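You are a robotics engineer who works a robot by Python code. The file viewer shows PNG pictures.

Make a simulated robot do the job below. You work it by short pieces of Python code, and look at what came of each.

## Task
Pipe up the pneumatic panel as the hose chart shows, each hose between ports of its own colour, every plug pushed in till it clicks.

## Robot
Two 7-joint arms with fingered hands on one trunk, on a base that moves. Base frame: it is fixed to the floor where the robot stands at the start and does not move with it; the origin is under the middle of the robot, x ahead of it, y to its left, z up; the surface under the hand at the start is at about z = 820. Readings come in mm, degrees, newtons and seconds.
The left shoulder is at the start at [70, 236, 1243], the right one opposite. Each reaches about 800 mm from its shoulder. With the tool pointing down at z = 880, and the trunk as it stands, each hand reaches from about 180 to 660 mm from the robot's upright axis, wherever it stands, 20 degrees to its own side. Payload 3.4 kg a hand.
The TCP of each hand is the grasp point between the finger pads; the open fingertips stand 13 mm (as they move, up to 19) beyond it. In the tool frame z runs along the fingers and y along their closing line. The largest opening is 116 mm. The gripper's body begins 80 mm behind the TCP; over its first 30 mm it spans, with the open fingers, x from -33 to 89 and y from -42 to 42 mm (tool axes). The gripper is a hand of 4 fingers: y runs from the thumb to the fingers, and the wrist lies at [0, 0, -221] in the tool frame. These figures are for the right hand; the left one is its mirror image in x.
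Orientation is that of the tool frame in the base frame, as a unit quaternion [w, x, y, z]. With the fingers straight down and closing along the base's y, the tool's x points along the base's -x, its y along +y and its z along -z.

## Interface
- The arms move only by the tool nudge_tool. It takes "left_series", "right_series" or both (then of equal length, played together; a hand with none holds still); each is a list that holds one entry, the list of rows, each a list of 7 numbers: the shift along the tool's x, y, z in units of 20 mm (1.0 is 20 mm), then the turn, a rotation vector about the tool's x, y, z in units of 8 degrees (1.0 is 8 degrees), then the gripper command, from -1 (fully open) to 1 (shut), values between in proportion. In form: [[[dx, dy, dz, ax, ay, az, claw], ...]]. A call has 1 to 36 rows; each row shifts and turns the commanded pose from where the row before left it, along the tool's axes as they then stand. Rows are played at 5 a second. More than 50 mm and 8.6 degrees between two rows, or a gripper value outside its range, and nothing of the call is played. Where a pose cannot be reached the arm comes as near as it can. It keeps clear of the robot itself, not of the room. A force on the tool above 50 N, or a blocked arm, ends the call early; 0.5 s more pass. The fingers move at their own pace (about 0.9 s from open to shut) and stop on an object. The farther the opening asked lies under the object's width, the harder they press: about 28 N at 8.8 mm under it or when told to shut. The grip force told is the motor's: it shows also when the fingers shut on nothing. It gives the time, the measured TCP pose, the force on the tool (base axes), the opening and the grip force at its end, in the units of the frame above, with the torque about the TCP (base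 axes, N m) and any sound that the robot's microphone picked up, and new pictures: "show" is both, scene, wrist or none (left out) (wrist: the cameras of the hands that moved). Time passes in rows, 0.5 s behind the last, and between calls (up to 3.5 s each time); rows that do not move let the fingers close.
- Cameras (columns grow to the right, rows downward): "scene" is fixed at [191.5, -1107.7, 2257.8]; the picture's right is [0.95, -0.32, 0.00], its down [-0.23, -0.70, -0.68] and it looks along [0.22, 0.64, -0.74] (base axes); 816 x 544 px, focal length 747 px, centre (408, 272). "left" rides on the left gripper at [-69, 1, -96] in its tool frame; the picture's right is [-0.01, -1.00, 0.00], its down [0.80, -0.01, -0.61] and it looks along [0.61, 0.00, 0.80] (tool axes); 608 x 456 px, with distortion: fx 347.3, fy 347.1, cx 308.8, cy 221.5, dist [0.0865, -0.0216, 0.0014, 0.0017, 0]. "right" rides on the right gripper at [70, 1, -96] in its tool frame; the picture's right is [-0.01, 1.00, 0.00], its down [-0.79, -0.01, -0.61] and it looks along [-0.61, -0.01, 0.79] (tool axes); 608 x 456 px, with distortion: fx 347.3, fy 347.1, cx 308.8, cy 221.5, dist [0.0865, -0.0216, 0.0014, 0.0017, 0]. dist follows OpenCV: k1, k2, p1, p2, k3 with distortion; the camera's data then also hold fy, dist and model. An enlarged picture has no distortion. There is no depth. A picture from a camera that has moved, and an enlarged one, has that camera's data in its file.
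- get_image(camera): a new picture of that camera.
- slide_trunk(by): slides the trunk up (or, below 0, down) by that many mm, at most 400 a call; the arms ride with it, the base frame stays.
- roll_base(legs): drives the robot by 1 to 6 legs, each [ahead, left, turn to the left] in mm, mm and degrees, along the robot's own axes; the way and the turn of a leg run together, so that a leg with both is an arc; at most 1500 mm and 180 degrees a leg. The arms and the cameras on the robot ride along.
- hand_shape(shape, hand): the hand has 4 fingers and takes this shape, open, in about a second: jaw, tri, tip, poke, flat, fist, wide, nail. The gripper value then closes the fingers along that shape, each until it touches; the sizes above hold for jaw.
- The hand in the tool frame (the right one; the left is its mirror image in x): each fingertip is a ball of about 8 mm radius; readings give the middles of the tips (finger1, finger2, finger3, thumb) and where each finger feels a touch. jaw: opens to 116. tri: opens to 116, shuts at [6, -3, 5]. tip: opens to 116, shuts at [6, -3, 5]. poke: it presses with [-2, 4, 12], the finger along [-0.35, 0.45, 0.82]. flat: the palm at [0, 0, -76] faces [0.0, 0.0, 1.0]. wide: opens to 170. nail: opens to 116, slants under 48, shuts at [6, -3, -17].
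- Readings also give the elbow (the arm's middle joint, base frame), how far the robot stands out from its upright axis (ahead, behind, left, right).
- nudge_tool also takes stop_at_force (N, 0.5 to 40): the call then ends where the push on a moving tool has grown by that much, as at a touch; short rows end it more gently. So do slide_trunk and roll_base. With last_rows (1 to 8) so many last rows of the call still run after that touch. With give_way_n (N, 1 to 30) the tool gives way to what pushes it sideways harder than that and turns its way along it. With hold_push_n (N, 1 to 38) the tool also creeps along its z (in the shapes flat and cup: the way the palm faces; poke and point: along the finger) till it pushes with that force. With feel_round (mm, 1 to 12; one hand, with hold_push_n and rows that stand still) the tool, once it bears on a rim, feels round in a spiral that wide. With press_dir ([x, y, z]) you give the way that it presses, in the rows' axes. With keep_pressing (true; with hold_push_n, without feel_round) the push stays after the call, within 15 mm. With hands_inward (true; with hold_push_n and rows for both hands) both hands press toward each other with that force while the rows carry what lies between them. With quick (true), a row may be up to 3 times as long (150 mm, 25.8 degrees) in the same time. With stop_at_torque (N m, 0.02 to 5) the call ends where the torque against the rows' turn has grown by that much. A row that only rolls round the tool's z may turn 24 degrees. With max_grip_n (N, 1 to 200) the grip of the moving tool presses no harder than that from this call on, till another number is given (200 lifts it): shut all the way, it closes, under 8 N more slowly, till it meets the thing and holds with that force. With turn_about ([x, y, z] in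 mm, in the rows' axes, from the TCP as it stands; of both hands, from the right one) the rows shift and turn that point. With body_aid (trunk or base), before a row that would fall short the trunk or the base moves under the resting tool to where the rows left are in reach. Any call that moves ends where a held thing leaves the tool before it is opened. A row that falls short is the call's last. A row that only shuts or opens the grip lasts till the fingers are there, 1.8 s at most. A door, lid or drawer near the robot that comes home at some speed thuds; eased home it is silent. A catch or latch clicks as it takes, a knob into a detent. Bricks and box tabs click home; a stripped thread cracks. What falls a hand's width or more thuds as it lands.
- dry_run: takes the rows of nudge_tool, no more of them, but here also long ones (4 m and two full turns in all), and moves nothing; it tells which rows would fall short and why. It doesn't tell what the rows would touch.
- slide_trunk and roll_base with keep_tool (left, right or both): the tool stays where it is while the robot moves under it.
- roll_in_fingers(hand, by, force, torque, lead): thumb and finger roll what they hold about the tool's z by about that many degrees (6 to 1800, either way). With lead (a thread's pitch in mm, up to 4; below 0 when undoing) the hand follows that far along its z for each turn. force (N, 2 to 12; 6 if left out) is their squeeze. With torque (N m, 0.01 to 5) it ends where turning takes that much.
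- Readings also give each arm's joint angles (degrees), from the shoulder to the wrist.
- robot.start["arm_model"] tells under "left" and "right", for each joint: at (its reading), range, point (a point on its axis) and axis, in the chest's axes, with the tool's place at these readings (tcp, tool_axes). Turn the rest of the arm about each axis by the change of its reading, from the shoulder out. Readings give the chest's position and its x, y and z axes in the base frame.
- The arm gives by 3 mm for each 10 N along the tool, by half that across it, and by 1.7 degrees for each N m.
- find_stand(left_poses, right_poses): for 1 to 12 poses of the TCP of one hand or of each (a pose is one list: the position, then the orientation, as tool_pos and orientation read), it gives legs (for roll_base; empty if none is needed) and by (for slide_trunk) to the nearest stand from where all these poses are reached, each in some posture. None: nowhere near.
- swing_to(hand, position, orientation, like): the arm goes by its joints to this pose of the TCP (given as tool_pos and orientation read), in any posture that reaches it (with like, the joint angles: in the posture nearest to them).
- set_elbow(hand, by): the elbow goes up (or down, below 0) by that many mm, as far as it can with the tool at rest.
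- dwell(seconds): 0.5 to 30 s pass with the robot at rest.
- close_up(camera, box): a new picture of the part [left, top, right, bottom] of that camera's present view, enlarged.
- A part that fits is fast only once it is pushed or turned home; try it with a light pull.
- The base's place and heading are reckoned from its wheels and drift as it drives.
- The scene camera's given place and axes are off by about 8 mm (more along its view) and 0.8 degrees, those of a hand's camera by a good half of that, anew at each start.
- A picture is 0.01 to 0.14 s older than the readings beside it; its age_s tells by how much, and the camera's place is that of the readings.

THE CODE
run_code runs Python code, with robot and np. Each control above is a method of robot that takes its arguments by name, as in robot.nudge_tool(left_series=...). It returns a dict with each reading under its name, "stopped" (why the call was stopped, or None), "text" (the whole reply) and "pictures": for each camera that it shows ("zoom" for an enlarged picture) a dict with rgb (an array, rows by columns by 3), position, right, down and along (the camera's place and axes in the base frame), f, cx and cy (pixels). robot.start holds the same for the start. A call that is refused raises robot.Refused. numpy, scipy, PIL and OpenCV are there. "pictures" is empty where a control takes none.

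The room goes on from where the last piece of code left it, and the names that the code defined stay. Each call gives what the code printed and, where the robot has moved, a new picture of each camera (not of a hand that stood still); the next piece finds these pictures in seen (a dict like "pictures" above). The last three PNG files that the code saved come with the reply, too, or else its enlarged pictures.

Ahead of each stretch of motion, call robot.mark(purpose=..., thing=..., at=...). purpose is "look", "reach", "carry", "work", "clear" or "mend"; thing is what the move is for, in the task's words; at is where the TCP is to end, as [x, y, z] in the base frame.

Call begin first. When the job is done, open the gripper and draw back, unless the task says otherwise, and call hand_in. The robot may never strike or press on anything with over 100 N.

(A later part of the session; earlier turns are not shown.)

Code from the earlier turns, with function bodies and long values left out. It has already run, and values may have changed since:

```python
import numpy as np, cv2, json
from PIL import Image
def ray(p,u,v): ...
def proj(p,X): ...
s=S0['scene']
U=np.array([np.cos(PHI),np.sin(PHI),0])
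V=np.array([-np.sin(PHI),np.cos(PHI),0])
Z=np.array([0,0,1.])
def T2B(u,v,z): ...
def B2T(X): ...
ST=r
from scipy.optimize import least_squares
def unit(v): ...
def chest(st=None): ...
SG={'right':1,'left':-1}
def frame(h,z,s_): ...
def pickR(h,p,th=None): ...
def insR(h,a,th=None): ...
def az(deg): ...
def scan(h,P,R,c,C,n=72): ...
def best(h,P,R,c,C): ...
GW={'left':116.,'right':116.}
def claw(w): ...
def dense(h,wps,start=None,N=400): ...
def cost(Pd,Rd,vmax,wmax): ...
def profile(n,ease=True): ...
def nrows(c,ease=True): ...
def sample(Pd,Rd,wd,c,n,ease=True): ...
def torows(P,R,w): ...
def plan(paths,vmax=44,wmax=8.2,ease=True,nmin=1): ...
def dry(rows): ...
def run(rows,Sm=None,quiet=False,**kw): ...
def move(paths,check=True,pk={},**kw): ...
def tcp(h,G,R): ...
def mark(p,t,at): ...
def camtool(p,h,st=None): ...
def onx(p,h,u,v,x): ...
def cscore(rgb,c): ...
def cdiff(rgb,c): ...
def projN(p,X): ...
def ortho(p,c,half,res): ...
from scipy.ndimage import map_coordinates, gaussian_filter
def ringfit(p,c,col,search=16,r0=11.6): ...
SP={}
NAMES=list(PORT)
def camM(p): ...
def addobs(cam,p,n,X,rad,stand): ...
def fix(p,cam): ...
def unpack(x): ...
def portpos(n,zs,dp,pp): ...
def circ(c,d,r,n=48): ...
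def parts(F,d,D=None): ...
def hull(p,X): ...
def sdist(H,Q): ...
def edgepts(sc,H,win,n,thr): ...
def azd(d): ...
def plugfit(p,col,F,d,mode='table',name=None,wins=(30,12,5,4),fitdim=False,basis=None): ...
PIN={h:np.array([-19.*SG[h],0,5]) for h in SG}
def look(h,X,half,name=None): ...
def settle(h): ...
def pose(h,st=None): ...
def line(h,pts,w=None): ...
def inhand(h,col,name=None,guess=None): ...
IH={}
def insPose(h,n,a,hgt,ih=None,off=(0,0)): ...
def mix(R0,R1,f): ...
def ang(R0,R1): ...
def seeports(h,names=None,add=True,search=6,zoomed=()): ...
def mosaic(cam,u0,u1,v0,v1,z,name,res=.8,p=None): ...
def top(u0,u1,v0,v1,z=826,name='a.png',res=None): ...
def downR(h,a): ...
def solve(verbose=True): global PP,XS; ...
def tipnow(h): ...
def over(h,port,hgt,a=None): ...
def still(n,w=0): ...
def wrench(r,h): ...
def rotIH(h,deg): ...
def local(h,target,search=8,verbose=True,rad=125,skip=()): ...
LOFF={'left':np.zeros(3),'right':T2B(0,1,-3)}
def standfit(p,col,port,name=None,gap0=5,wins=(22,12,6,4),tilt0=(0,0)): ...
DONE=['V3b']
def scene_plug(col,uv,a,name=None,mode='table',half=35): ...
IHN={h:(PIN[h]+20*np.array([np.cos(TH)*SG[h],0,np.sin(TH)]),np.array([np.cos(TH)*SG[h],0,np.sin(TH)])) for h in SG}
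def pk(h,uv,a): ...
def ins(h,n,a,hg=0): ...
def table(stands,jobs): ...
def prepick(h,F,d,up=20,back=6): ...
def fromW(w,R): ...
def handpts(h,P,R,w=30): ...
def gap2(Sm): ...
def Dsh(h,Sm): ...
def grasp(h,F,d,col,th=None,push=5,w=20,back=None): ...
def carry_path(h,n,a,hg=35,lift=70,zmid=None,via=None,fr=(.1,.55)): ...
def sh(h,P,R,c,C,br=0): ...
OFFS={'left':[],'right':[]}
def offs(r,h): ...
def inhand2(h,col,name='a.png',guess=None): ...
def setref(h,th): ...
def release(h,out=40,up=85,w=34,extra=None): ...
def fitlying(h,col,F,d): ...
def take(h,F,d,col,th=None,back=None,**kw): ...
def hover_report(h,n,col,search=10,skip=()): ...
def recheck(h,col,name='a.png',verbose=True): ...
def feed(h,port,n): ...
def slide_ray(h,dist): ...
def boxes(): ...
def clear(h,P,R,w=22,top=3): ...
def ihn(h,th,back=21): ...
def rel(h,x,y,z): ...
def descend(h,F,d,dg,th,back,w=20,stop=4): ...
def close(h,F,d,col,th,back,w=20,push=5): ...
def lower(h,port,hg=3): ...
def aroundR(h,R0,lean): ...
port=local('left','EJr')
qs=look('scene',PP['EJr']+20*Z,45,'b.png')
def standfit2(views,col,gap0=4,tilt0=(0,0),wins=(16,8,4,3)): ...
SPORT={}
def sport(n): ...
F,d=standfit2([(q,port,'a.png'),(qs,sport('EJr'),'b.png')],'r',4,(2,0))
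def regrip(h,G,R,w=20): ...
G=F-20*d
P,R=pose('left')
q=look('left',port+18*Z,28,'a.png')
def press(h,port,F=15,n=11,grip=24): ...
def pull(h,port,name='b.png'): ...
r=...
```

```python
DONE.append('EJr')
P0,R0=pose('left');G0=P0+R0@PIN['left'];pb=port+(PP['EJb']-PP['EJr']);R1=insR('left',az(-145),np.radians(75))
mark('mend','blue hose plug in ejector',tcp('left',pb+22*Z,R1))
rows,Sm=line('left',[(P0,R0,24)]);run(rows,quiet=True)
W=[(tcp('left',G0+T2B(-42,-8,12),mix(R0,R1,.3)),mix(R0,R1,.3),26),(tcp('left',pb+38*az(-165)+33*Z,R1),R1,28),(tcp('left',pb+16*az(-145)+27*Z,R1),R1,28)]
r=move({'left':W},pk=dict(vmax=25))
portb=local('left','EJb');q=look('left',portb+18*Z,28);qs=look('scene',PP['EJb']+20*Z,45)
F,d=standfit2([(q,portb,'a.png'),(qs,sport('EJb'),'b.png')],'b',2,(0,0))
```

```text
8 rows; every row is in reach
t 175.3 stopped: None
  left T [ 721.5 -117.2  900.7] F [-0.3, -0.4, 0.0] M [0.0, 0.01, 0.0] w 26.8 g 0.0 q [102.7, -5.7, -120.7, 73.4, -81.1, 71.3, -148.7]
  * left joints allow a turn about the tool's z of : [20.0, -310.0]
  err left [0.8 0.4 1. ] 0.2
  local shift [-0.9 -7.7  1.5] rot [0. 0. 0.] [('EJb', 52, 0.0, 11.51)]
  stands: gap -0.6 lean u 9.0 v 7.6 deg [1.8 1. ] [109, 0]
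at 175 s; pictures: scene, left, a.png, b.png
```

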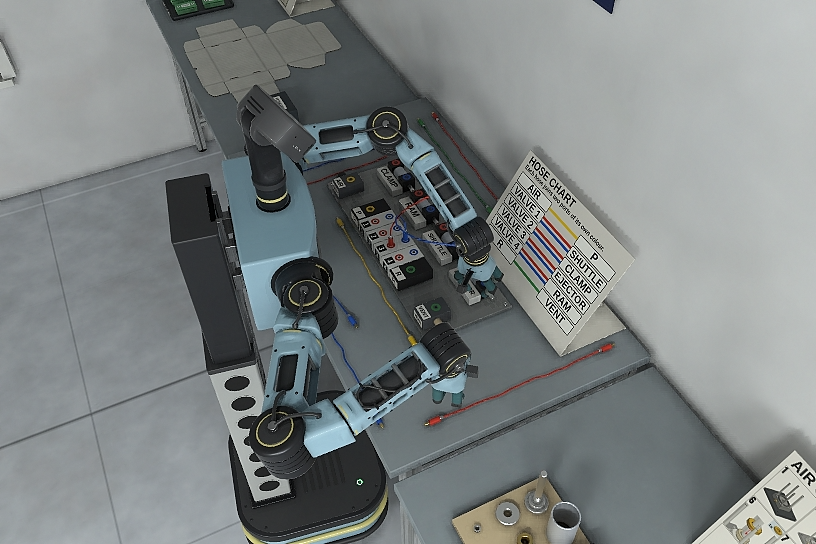

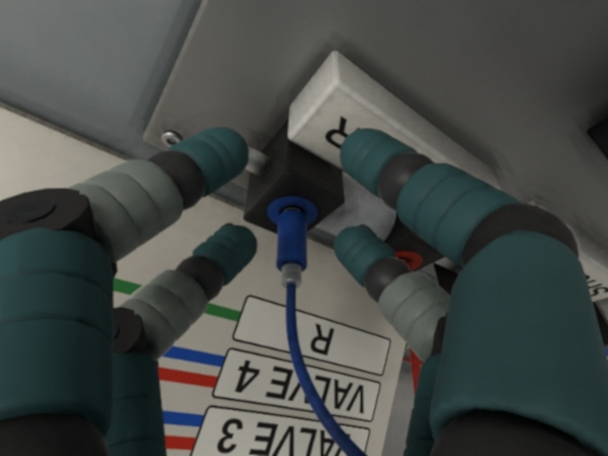

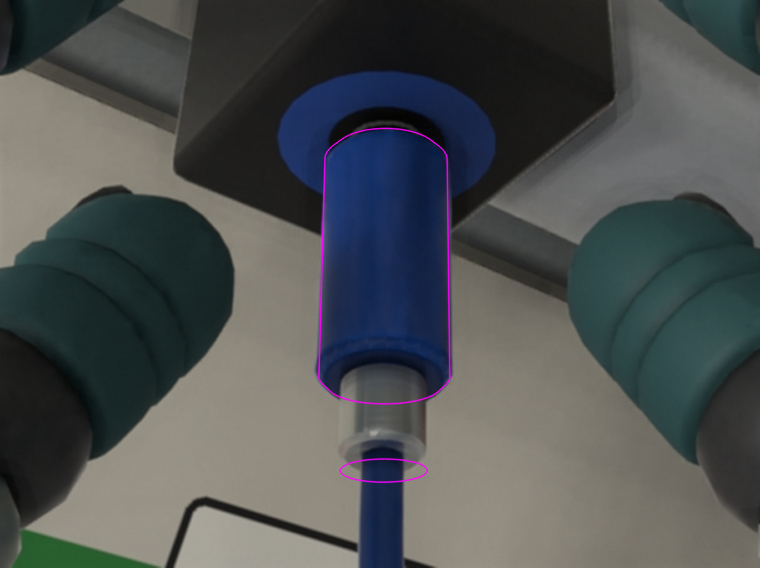

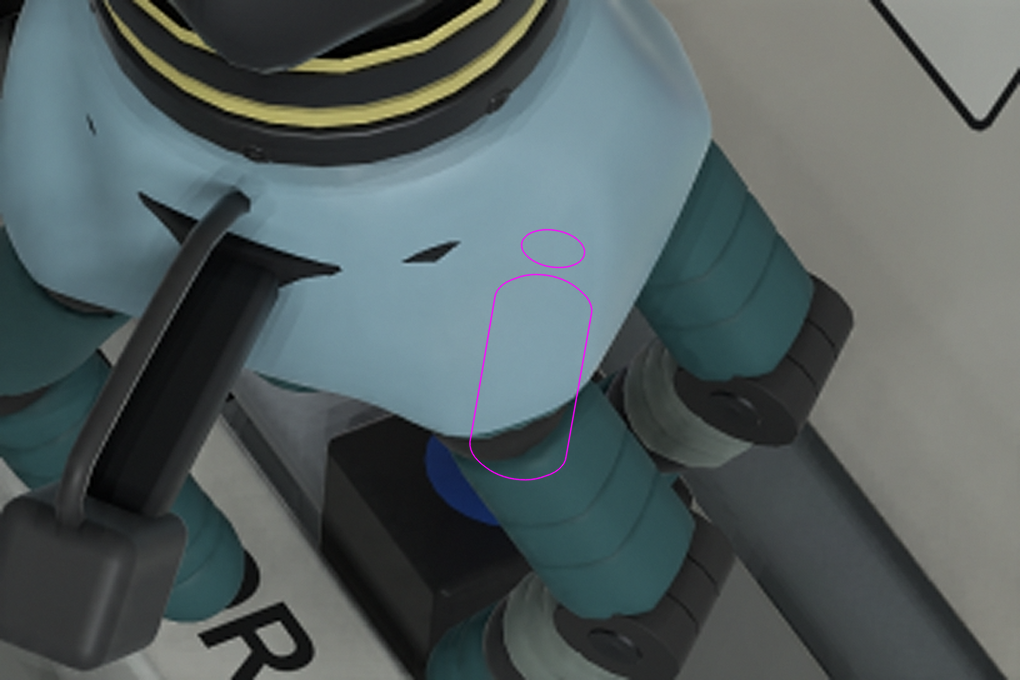

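```python
r,o=regrip('left',portb+22.5*Z,R1)
P,R=pose('left');IH['left']=(R.T@(portb+2.5*Z-P),R.T@(-Z));q=look('left',portb+15*Z,26,'c.png')
if o is not None and abs(o)<1.8:
    r=run({'left':still(2)},max_grip_n=22,quiet=True)
    r=press('left',portb)
```

```text
pinch err [ 1.9 -0.8  1. ]
t 178.8 stopped: None
  left T [ 733.  -110.3  894.4] F [-0.8, -0.3, -0.4] M [0.0, 0.05, -0.01] w 0.2 g 11.9 q [102.2, -4.7, -120.9, 72.2, -81.3, 71.0, -151.2]
  * left_mean force : [-0.3, -0.21, 0.18]
  * left_touch : [None, [20.7, 6.4, 4.9], [20.2, -4.7, 4.6], None]
  * right_mean force : [0.02, -0.01, 0.19]
  * left joints allow a turn about the tool's z of : [20.0, -330.0]
  touch offset -1.4 -> axis offset -3.0 (toward camera +), z 4.8, sep 10.6
at 179 s; pictures: scene, left, c.png
```

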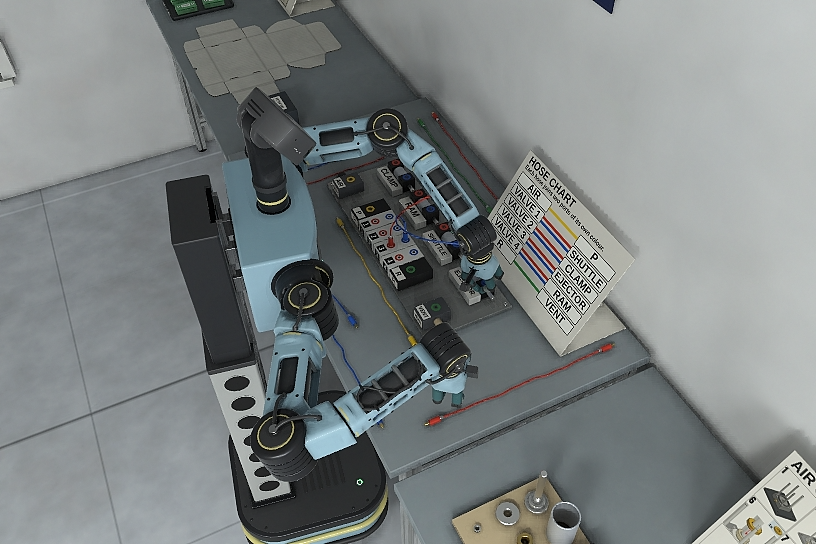

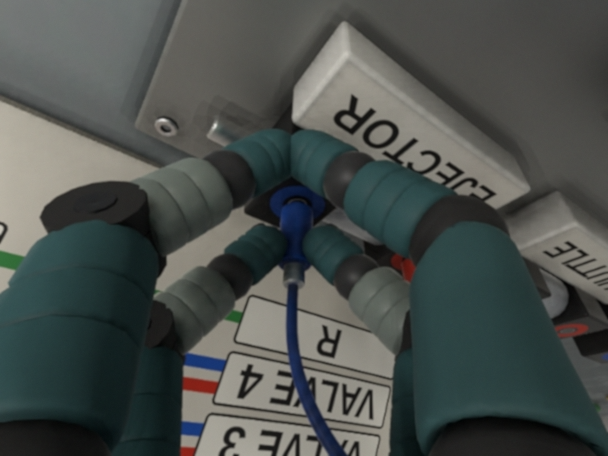

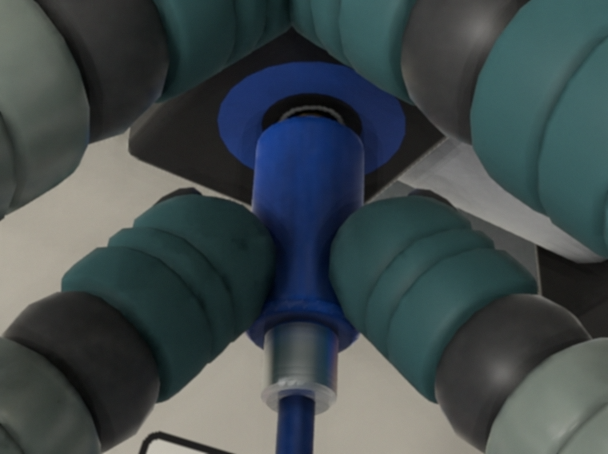

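```python
import inspect
print(ST['text'])
q=look('left',portb+15*Z,30,'a.png'); qs=look('scene',PP['EJb']+15*Z,40,'b.png')
Image.fromarray(robot.get_image(camera='scene')['pictures']['scene']['rgb']).save('c.png')
```

```text
t: 178.8
left_tool_pos: [741.1, -16.3, 894.4]
left_orientation: [-0.045, 0.925, 0.356, 0.122]
left_ft_force: [-0.8, -0.3, -0.4]
left_mean force: [-0.3, -0.21, 0.18]
left_torque: [0.0, 0.05, -0.01]
left_gripper_width: 0.2
left_finger_force: 11.9
left_shape: tip
left_fingertips: [[-19.4, 5.9, 4.2], [18.7, 11.4, 4.4], [18.9, -9.8, 5.6], [-18.8, -4.8, 3.9]]
left_touch: [-, [20.7, 6.4, 4.9], [20.2, -4.7, 4.6], -]
left_joint angles: [102.2, -4.7, -120.9, 72.2, -81.3, 71.0, -151.2]
left_elbow: [579.4, 202.1, 1227.5]
right_tool_pos: [530.3, -352.8, 1033.6]
right_orientation: [0.063, 0.281, 0.944, 0.161]
right_ft_force: [-0.2, 0.3, 0.2]
right_mean force: [0.02, -0.01, 0.19]
right_torque: [-0.03, -0.03, 0.03]
right_gripper_width: 28.5
right_finger_force: 0.1
right_shape: tip
right_fingertips: [[19.0, 21.9, 4.5], [-18.8, 21.9, 4.9], [-18.3, -22.6, 4.8], [19.1, -21.2, 3.8]]
right_joint angles: [95.7, 115.3, -81.9, 133.2, 109.0, -85.1, -40.7]
right_elbow: [191.2, -462.3, 1180.6]
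left joints allow a turn about the tool's z of: [20.0, -330.0]
trunk travel left (down, up): [-691.0, 249.0]
robot x, y, heading: [235.2, 29.2, -2.9]
stands out: [559.0, 263.0, 294.0, 558.0]
chest position: [236.9, 28.1, 1185.4]
chest axes: [[0.9987, -0.0508, -0.0018], [0.0508, 0.9987, 0.002], [0.0017, -0.0021, 1.0]]
at 179 s; pictures: a.png, b.png, c.png
```

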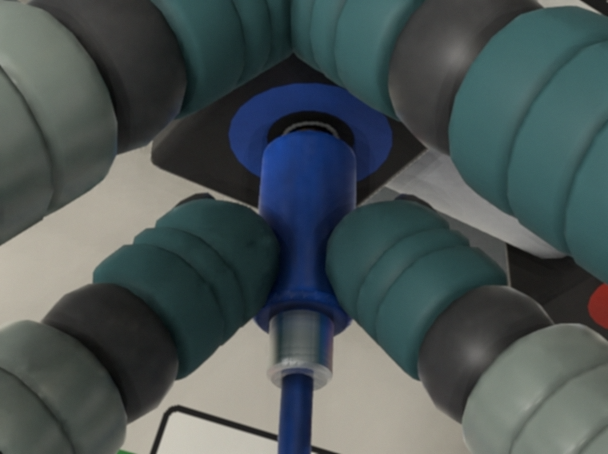

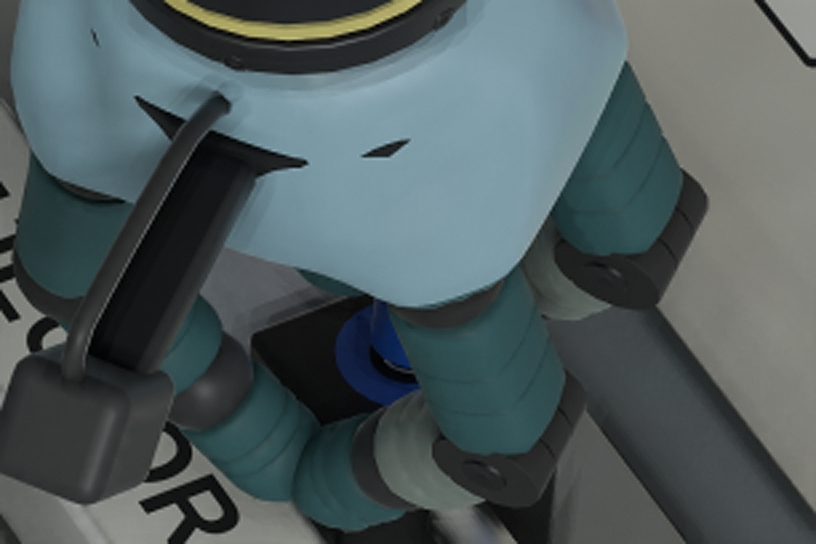

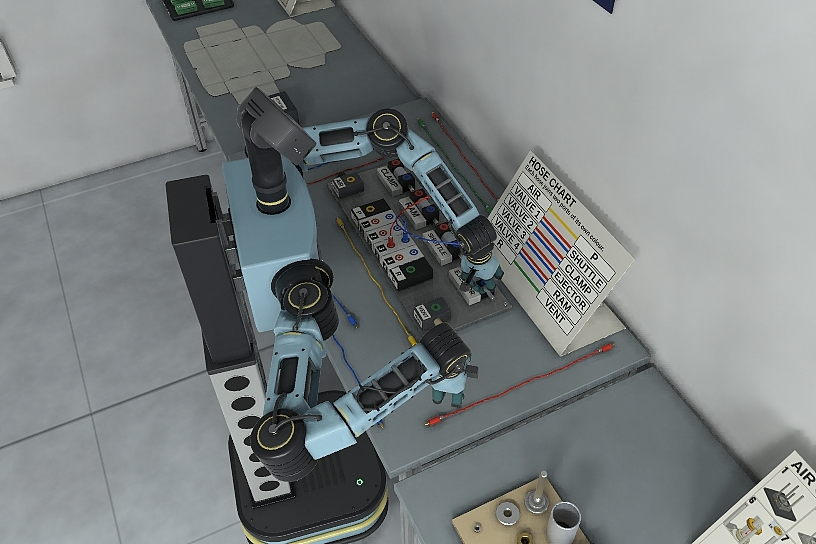

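```python
h='left';P,R=pose(h);a=unit(R[:,0]*SG[h]*[1,1,0]);print('pinch - port',B2T(P+R@PIN[h]-portb),'a',azd(a))
mark('mend','blue hose plug at EJECTOR port',P-2.2*a)
G=P+R@PIN[h]-2.2*a
T0=tcp(h,G,R)
rows,Sm=line(h,[(P,R,18),(T0,R,18),(T0,R,18)]);run(rows,quiet=True)
P,R=pose(h);print('pinch - port',B2T(P+R@PIN[h]-portb),'err',B2T(P+R@PIN[h]-G))
q=look('left',portb+15*Z,26,'a.png')
Fs,ds=standfit2([(q,portb,'a.png')],'b')
print('axis at pinch height - pinch',B2T(Fs+ds*((G-Fs)[2]/ds[2])-(P+R@PIN[h])))
```

```text
pinch - port [-1.8 -1.  21.4] a -145.34287404152948
pinch - port [ 1.   0.8 22.1] err [1.  0.5 0.6]
  stands: gap -0.4 lean u 11.3 v 6.3 deg [1.2 1. ] [110]
axis at pinch height - pinch [ 4.9  2.8 -0.6]
at 180 s; pictures: scene, left, a.png
```

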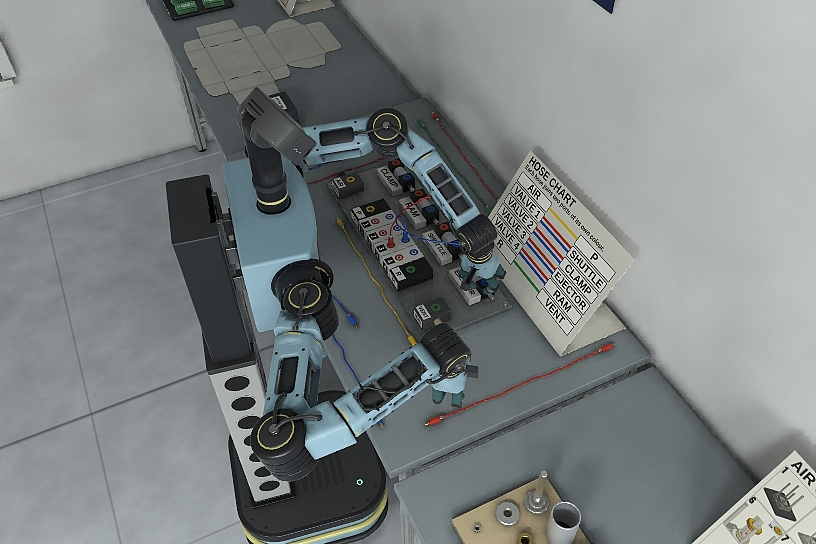

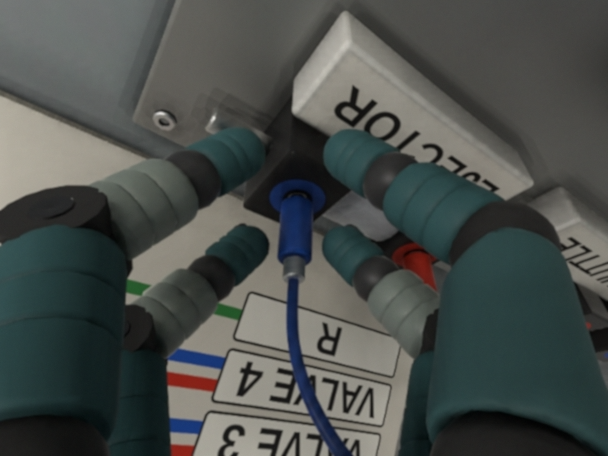

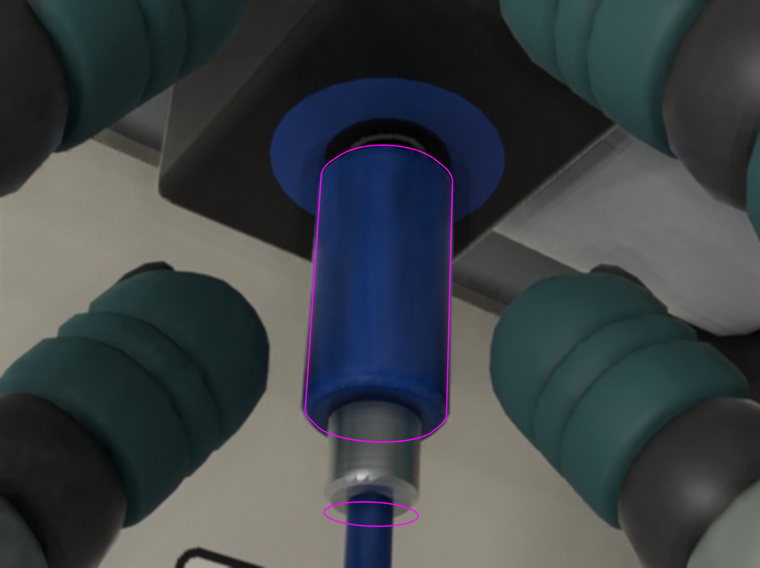

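```python
r=run({h:still(2)},max_grip_n=12);o=offs(r,h)
P,R=pose(h);print('pinch - port',B2T(P+R@PIN[h]-portb))
q=look('left',portb+15*Z,26,'a.png')
```

```text
t 182.2 stopped: None
  left T [ 736.  -109.4  892.6] F [-0.1, -0.3, -1.7] M [-0.01, -0.01, 0.04] w 2.7 g 11.8 q [102.2, -4.4, -120.9, 72.1, -81.3, 71.0, -151.5]
  * left_mean force : [-0.09, 0.03, -0.29]
  * left_touch : [None, [19.0, 7.2, 5.3], [19.7, -5.8, 5.3], None]
  * right_mean force : [0.03, 0.13, -0.1]
  * left joints allow a turn about the tool's z of : [20.0, -330.0]
  touch offset -0.4 -> axis offset -0.8 (toward camera +), z 5.3, sep 11.4
pinch - port [ 1.   0.7 21.7]
at 182 s; pictures: scene, left, a.png
```

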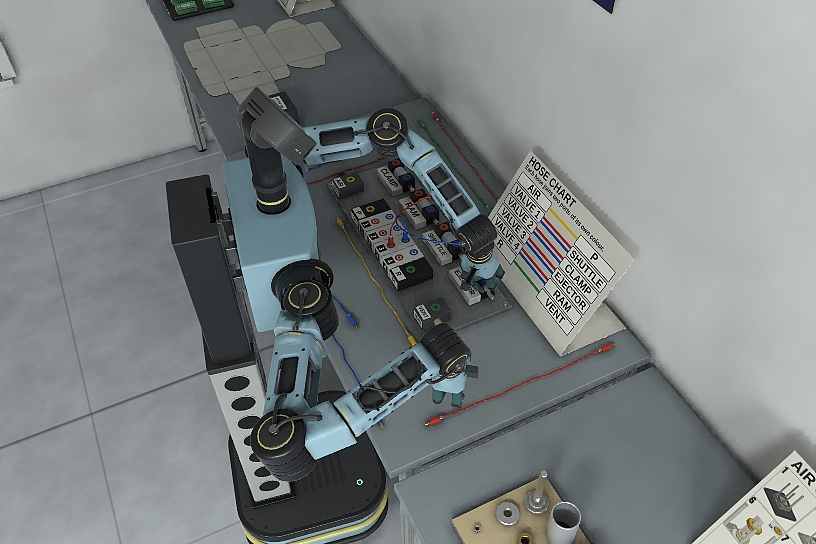

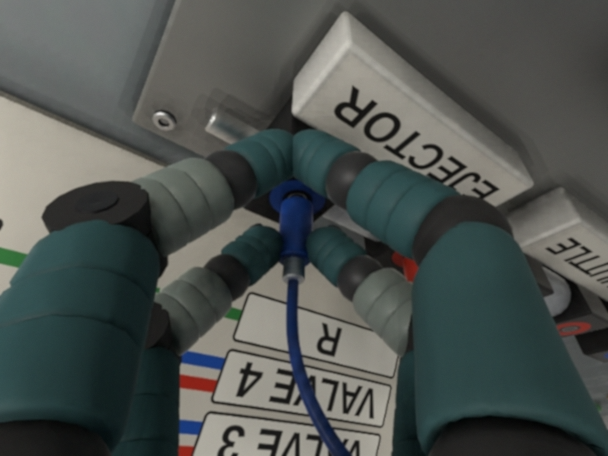

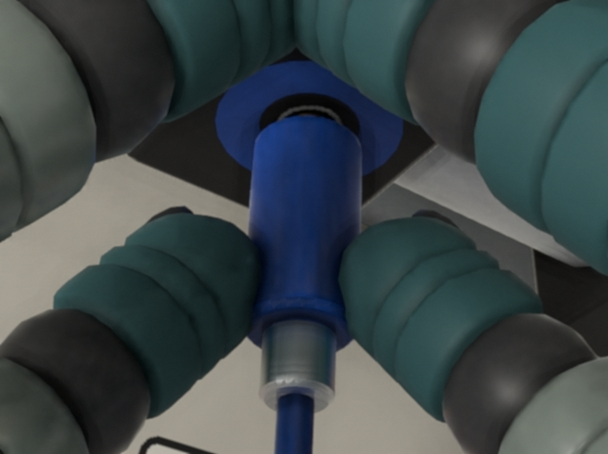

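```python
P,R=pose(h);IH[h]=(R.T@(portb+3*Z-P),R.T@(-Z))
mark('work','blue hose plug into EJECTOR port',P-3*Z)
r=run({h:still(2)},max_grip_n=22,quiet=True);offs(r,h)
r=press(h,portb)
```

```text
touch offset -0.9 -> axis offset -2.0 (toward camera +), z 4.4, sep 11.1
t 185.2 stopped: None
  left T [ 735.2 -109.1  889.3] F [-2.7, -2.6, 15.2] M [0.16, -0.23, 0.02] w 3.6 g 24.3 q [101.4, -4.9, -121.4, 71.2, -81.9, 70.6, -151.4]
  * left_mean force : [-1.66, -1.42, 11.68]
  * left_touch : [None, [19.7, 6.4, 3.8], [20.0, -5.5, 3.6], None]
  * right_mean force : [0.12, -0.05, -0.18]
  * left joints allow a turn about the tool's z of : [20.0, -330.0]
  touch offset -0.9 -> axis offset -1.8 (toward camera +), z 3.7, sep 11.1
  tip - port [ -0.3   0.8 -13.5]
at 185 s; pictures: scene, left, a.png
```

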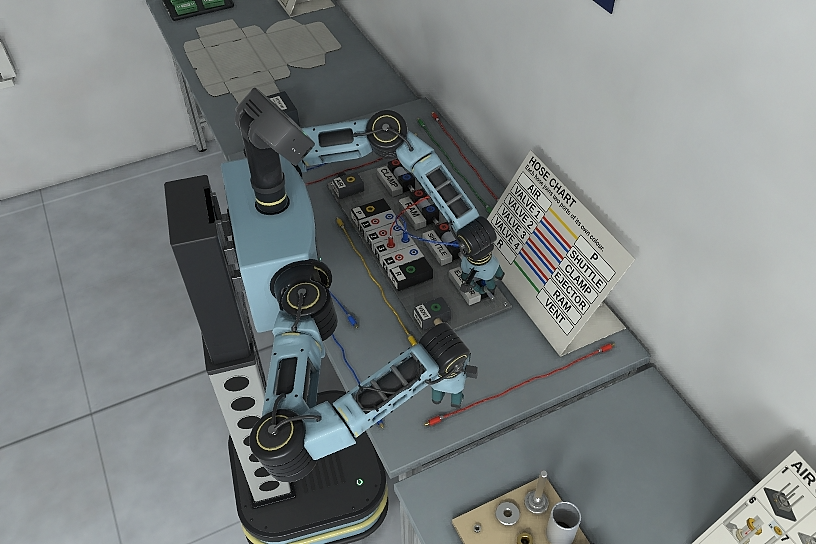

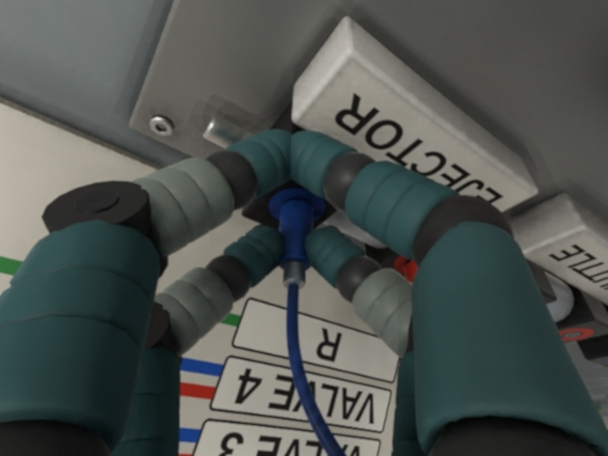

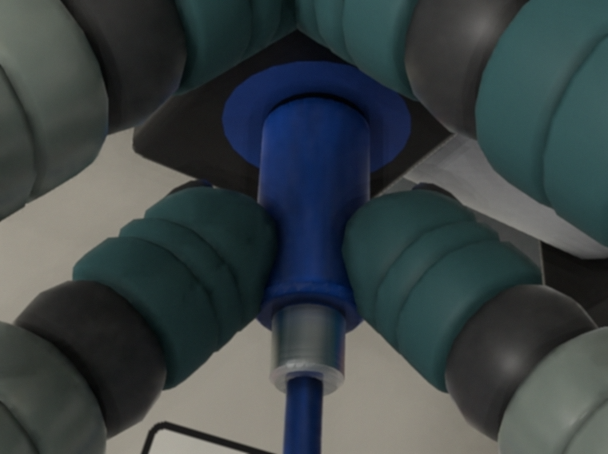

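```python
r=pull(h,portb,'a.png');offs(r,h)
```

```text
pull: [-1.93, -1.31, -3.07] [-2.0, -0.9, -4.2] None tip - port [ -0.3   1.1 -11.7]
  touch offset -0.5 -> axis offset -1.0 (toward camera +), z 3.6, sep 11.1
at 187 s; pictures: scene, a.png
```

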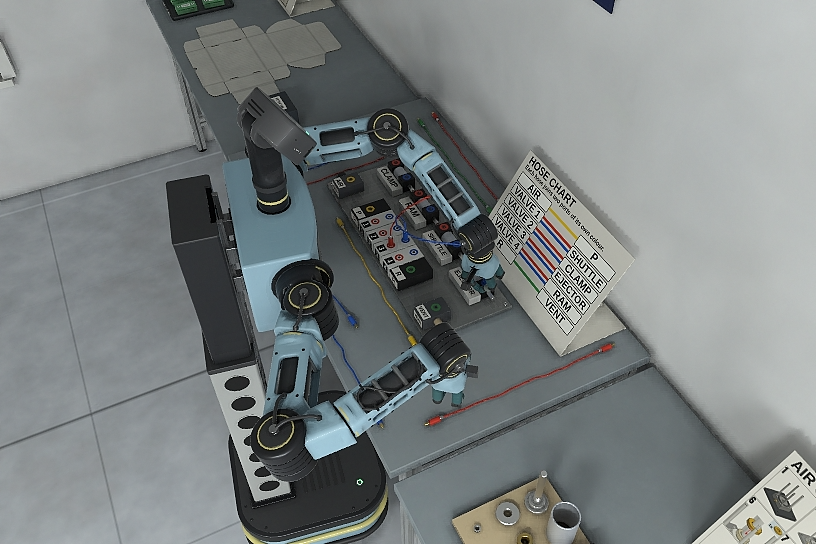

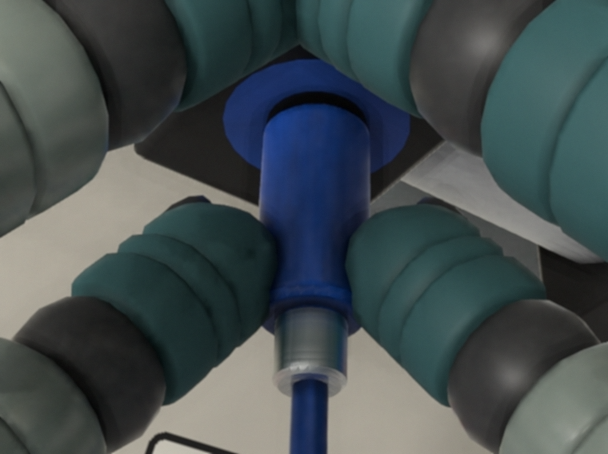

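```python
P,R=pose(h);pd=[float(x) for x in R.T@Z]
r=run({h:still(6)},hold_push_n=7,press_dir=pd,max_grip_n=20,quiet=True)
e=tipnow(h)[0]-portb;print('  pull:',r[h+'_mean force'],r[h+'_ft_force'],r.get('heard'),'tip - port',B2T(e));offs(r,h);q=look(h,portb+15*Z,26,'a.png')
```

```text
pull: [-2.04, -1.22, -5.94] [-3.1, -1.8, -6.9] None tip - port [ -0.1   1.1 -11.4]
  touch offset -0.5 -> axis offset -1.0 (toward camera +), z 3.8, sep 11.1
at 188 s; pictures: scene, a.png
```

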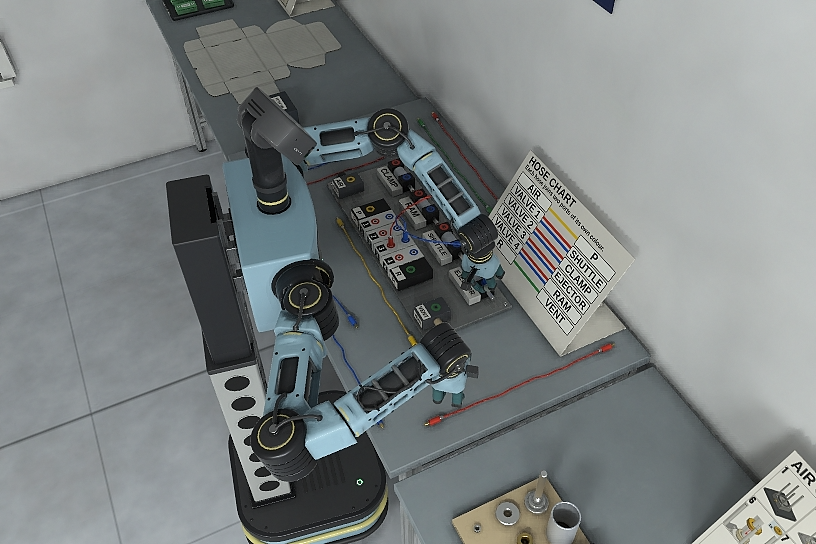

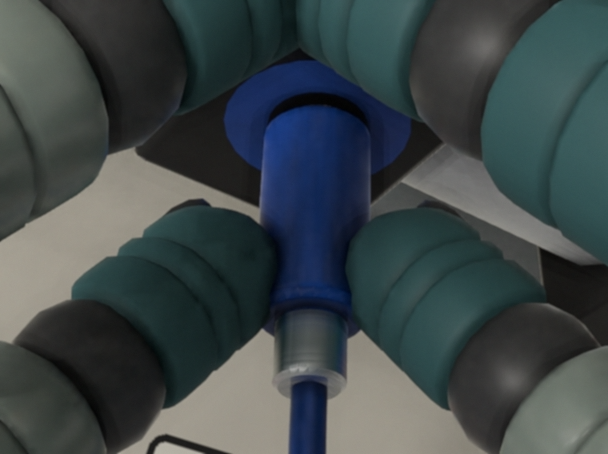

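```python
P,R=pose(h);pd=[float(x) for x in R.T@Z];a=unit(R[:,0]*SG[h]*[1,1,0])
sft=R.T@(1.3*a)/20
r=run({h:[[*map(float,sft),0,0,0,1.]]+still(5)},hold_push_n=5,press_dir=pd,max_grip_n=20,quiet=True)
e=tipnow(h)[0]-portb;print('  pull:',r[h+'_mean force'],r[h+'_ft_force'],r[h+'_torque'],r.get('heard'),'tip - port',B2T(e));offs(r,h);q=look(h,portb+15*Z,26,'a.png')
```

```text
pull: [-0.26, 0.06, -4.71] [0.5, 0.7, -4.0] [-0.07, 0.03, 0.01] None tip - port [ -0.7   0.9 -11.6]
  touch offset -0.9 -> axis offset -1.8 (toward camera +), z 4.5, sep 11.1
at 190 s; pictures: scene, a.png
```

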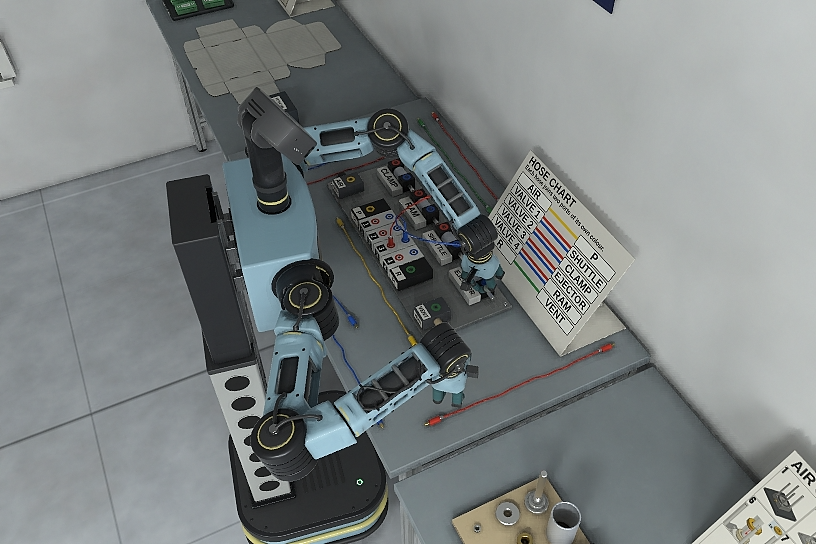

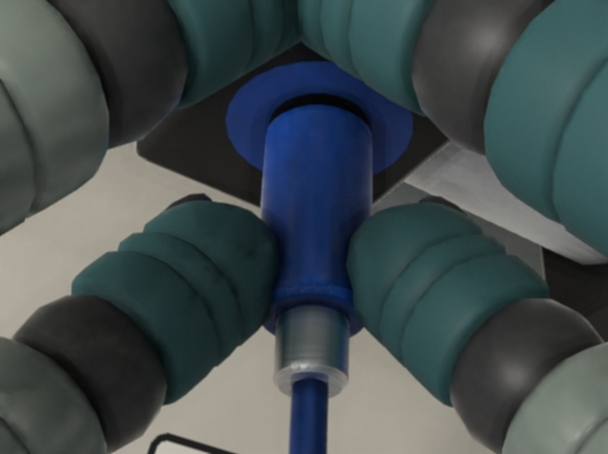

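```python
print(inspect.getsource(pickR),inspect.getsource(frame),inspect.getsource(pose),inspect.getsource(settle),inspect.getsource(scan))
print(IHN,{n:B2T(PP[n]).round(0) for n in NAMES})
c,C=chest()
for hh in('left','right'):
    for a_ in(-60,-30,0,20,40,60):
        R=insR(hh,az(a_),np.radians(80));P=tcp(hh,PP['V3b']+22*Z,R)
        print(hh,a_,sh(hh,P,R,c,C),clear(hh,P,R,20),best(hh,P,R,c,C))
q=top(330,1030,-420,700,826,'a.png')
q=look('scene',PP['V3b']+40*Z,130,'b.png')
```

```text
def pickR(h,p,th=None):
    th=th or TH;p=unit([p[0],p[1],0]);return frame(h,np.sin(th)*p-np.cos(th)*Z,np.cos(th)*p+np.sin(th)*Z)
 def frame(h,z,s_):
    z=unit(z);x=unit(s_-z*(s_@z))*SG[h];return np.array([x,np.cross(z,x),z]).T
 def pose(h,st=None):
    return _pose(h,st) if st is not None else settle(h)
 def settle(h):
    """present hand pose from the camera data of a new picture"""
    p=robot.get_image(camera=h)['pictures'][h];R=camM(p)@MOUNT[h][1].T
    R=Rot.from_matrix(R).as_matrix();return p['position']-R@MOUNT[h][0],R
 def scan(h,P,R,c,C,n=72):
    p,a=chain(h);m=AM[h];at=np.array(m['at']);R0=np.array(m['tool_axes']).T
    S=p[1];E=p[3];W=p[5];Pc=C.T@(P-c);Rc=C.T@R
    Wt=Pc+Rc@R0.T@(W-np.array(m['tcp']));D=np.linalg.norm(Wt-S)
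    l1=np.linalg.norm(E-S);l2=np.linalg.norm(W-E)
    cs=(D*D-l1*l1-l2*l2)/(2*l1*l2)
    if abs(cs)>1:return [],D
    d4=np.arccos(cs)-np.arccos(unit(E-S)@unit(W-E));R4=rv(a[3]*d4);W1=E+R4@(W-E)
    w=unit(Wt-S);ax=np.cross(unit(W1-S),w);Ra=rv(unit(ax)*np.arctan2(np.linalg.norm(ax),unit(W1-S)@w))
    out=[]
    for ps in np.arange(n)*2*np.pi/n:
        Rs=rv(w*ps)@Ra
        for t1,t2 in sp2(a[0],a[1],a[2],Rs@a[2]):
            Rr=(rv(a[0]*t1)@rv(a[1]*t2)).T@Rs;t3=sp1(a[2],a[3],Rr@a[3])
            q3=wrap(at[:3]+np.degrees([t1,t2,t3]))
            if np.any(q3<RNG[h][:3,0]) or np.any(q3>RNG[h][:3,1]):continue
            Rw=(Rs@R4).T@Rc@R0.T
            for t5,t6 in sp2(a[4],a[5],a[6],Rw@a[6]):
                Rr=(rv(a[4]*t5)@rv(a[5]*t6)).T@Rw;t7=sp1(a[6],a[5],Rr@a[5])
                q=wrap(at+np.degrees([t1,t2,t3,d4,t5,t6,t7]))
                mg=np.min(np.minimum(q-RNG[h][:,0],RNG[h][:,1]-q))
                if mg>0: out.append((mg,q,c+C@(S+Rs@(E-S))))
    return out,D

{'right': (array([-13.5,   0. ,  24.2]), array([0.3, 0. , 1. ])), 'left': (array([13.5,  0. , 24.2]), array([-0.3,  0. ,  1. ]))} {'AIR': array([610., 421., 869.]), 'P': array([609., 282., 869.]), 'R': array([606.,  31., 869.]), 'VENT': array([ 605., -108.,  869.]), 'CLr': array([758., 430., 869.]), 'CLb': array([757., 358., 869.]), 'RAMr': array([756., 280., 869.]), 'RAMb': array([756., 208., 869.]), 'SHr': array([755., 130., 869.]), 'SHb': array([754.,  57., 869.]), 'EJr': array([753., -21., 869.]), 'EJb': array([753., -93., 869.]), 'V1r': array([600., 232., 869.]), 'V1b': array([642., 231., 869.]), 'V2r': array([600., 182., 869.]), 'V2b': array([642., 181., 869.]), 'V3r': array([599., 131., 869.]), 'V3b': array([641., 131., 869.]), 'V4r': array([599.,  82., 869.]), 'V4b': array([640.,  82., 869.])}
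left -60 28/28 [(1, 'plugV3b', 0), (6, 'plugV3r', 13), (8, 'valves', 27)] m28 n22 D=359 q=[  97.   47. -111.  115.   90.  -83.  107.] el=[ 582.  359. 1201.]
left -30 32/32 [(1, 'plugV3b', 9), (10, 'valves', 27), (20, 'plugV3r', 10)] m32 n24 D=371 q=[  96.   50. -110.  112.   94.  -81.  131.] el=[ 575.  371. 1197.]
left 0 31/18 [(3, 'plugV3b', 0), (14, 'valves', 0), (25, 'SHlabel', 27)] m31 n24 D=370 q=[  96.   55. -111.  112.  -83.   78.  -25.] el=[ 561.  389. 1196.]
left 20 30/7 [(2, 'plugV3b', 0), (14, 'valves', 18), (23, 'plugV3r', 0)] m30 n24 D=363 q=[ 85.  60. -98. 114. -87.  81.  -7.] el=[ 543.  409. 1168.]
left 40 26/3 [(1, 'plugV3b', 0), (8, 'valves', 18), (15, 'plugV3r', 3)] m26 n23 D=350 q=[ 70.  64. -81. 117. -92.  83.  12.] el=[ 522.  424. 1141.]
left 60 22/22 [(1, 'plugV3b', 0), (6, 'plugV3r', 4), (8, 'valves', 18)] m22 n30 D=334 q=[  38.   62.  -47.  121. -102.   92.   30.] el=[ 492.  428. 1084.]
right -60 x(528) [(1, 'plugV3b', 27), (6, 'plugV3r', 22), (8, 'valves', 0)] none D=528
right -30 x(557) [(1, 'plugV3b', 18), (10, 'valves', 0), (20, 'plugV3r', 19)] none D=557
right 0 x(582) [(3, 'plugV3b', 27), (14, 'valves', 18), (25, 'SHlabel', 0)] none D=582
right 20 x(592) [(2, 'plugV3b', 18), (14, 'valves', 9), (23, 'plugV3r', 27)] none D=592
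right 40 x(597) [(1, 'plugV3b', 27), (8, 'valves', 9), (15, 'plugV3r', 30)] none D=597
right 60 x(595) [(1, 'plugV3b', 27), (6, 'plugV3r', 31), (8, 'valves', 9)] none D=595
at 190 s; pictures: a.png, b.png
```

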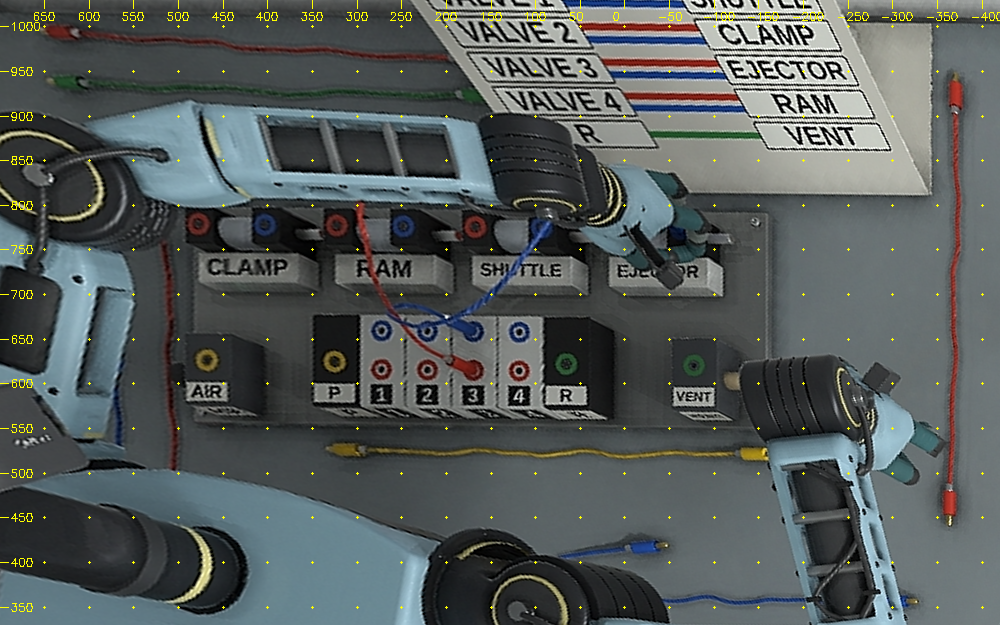

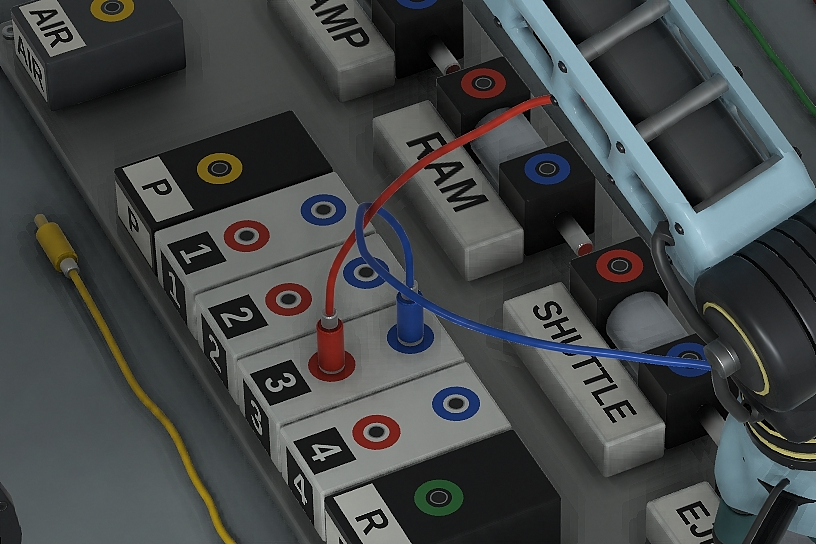

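```python
q=look('scene',(PP['V3b']+PP['V3r'])/2+12*Z,38,'a.png')
for n_,c_ in(('V3r','r'),('V3b','b')):
    qq=look('scene',PP[n_]+14*Z,30)
    standfit2([(qq,sport(n_),'b.png' if c_=='r' else 'c.png')],c_,gap0=1)
```

```text
stands: gap 0.9 lean u -1.3 v -0.8 deg [ 0.3 -0. ] [92]
  stands: gap 1.8 lean u -0.5 v -1.4 deg [ 0.2 -0. ] [87]
at 190 s; pictures: a.png, b.png, c.png
```

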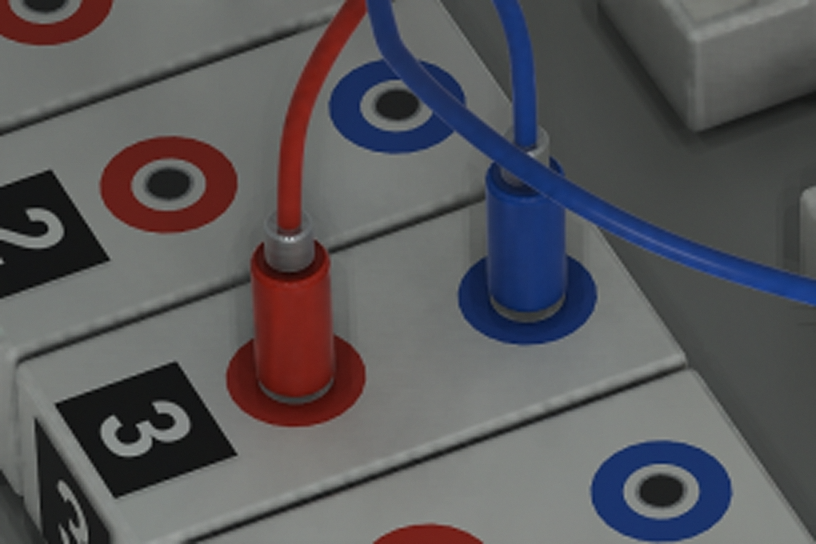

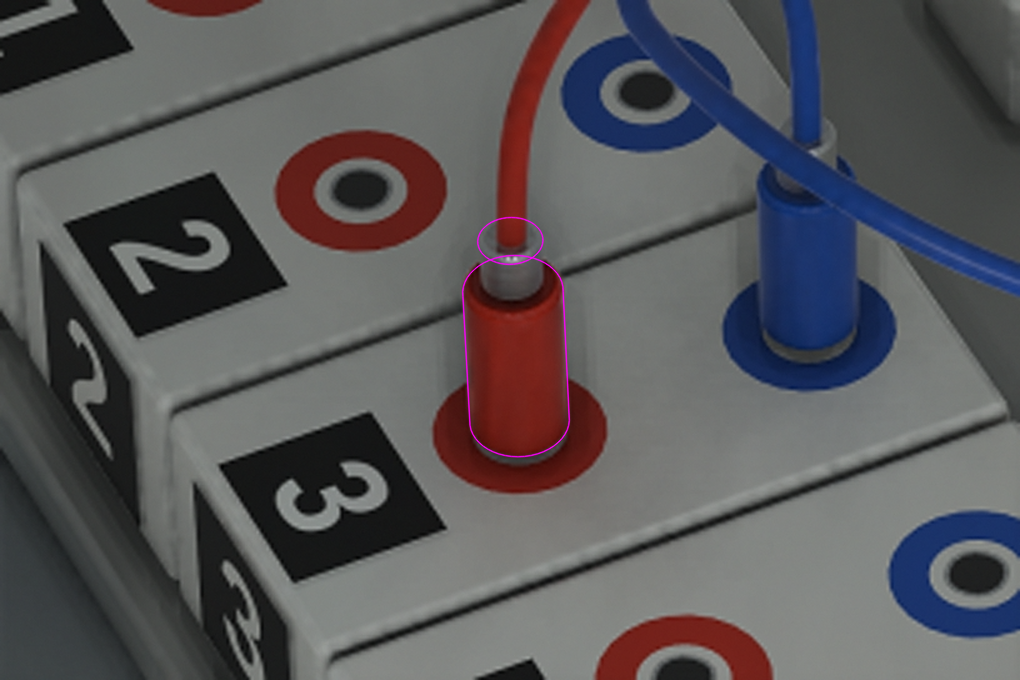

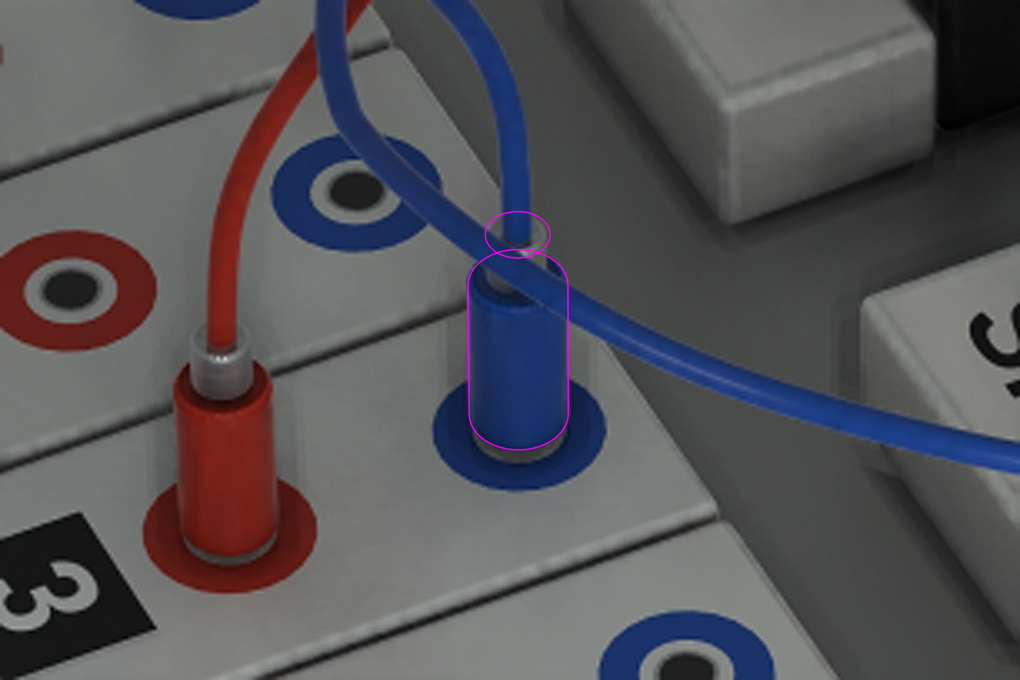

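```python
pr_=robot.get_image(camera='right')['pictures']['right'];Image.fromarray(pr_['rgb']).save('a.png')
print(B2T(pr_['position']),B2T(pr_['along'])*100)
```

```text
[ 407.2 -395.  1123.2] [ 64.8 -20.8 -73.2]
at 190 s; pictures: a.png
```

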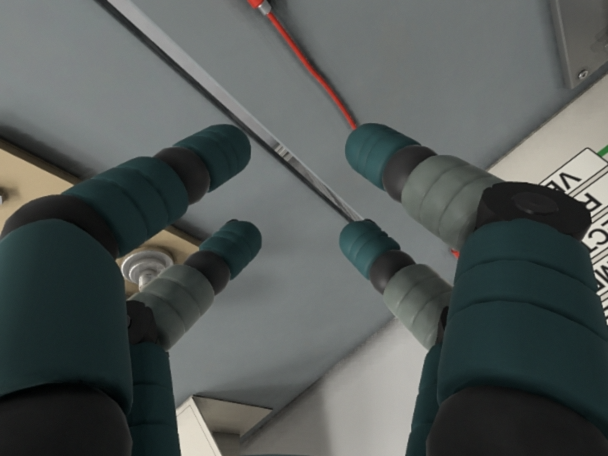

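```python
h='left';P,R=pose(h);a=unit(R[:,0]*SG[h]*[1,1,0])
Rg=insR(h,az(5),np.radians(78));Pg=tcp(h,PP['V3b']+LOFF[h]+140*Z+25*az(5),Rg)
W=[(P+8*a+10*Z,R,32),(P+35*a+80*Z,R,34),(T2B(675,-60,1035),insR(h,az(-110),np.radians(78)),32),(T2B(670,50,1040),insR(h,az(-50),np.radians(78)),28),(Pg,Rg,26)]
GW[h]=24
rows,Sm=plan({h:W});rows[h]=still(1,24)+rows[h]
print(Dsh(h,Sm),[clear(h,p_,r_,30,1)[0][:2] for p_,r_ in zip(*Sm[h][:2])])
if dry(rows):
    mark('clear','blue hose plug at EJECTOR',Pg);r=run(rows,Sm)
```

```text
[504, 499, 495, 492, 484, 472, 460, 452, 446, 440, 434, 429, 423, 419, 414, 410, 407, 404, 401, 399, 397, 396, 395] [(1, 'plugEJb'), (10, 'plugEJb'), (45, 'plugEJb'), (77, 'plugEJb'), (93, 'plugEJb'), (110, 'plugEJb'), (121, 'plugEJb'), (125, 'plugEJb'), (127, 'plugEJb'), (127, 'plugEJr'), (126, 'plugEJr'), (126, 'plugEJr'), (128, 'plugEJr'), (133, 'plugEJr'), (137, 'plugV3b'), (132, 'plugV3b'), (127, 'plugV3b'), (122, 'plugV3b'), (117, 'plugV3b'), (111, 'plugV3b'), (105, 'plugV3b'), (101, 'plugV3b'), (98, 'plugV3b')]
23 rows; every row is in reach
t 196.2 stopped: None
  left T [ 682.9  128.3 1013.7] F [1.1, 0.3, -1.0] M [0.01, -0.01, -0.03] w 26.9 g 0.1 q [125.3, 48.4, -124.8, 106.6, -58.8, 82.7, -27.7]
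  * left joints allow a turn about the tool's z of : [150.0, -210.0]
  err left [-3.6  1.5  1.5] 0.5
at 196 s; pictures: scene, left
```

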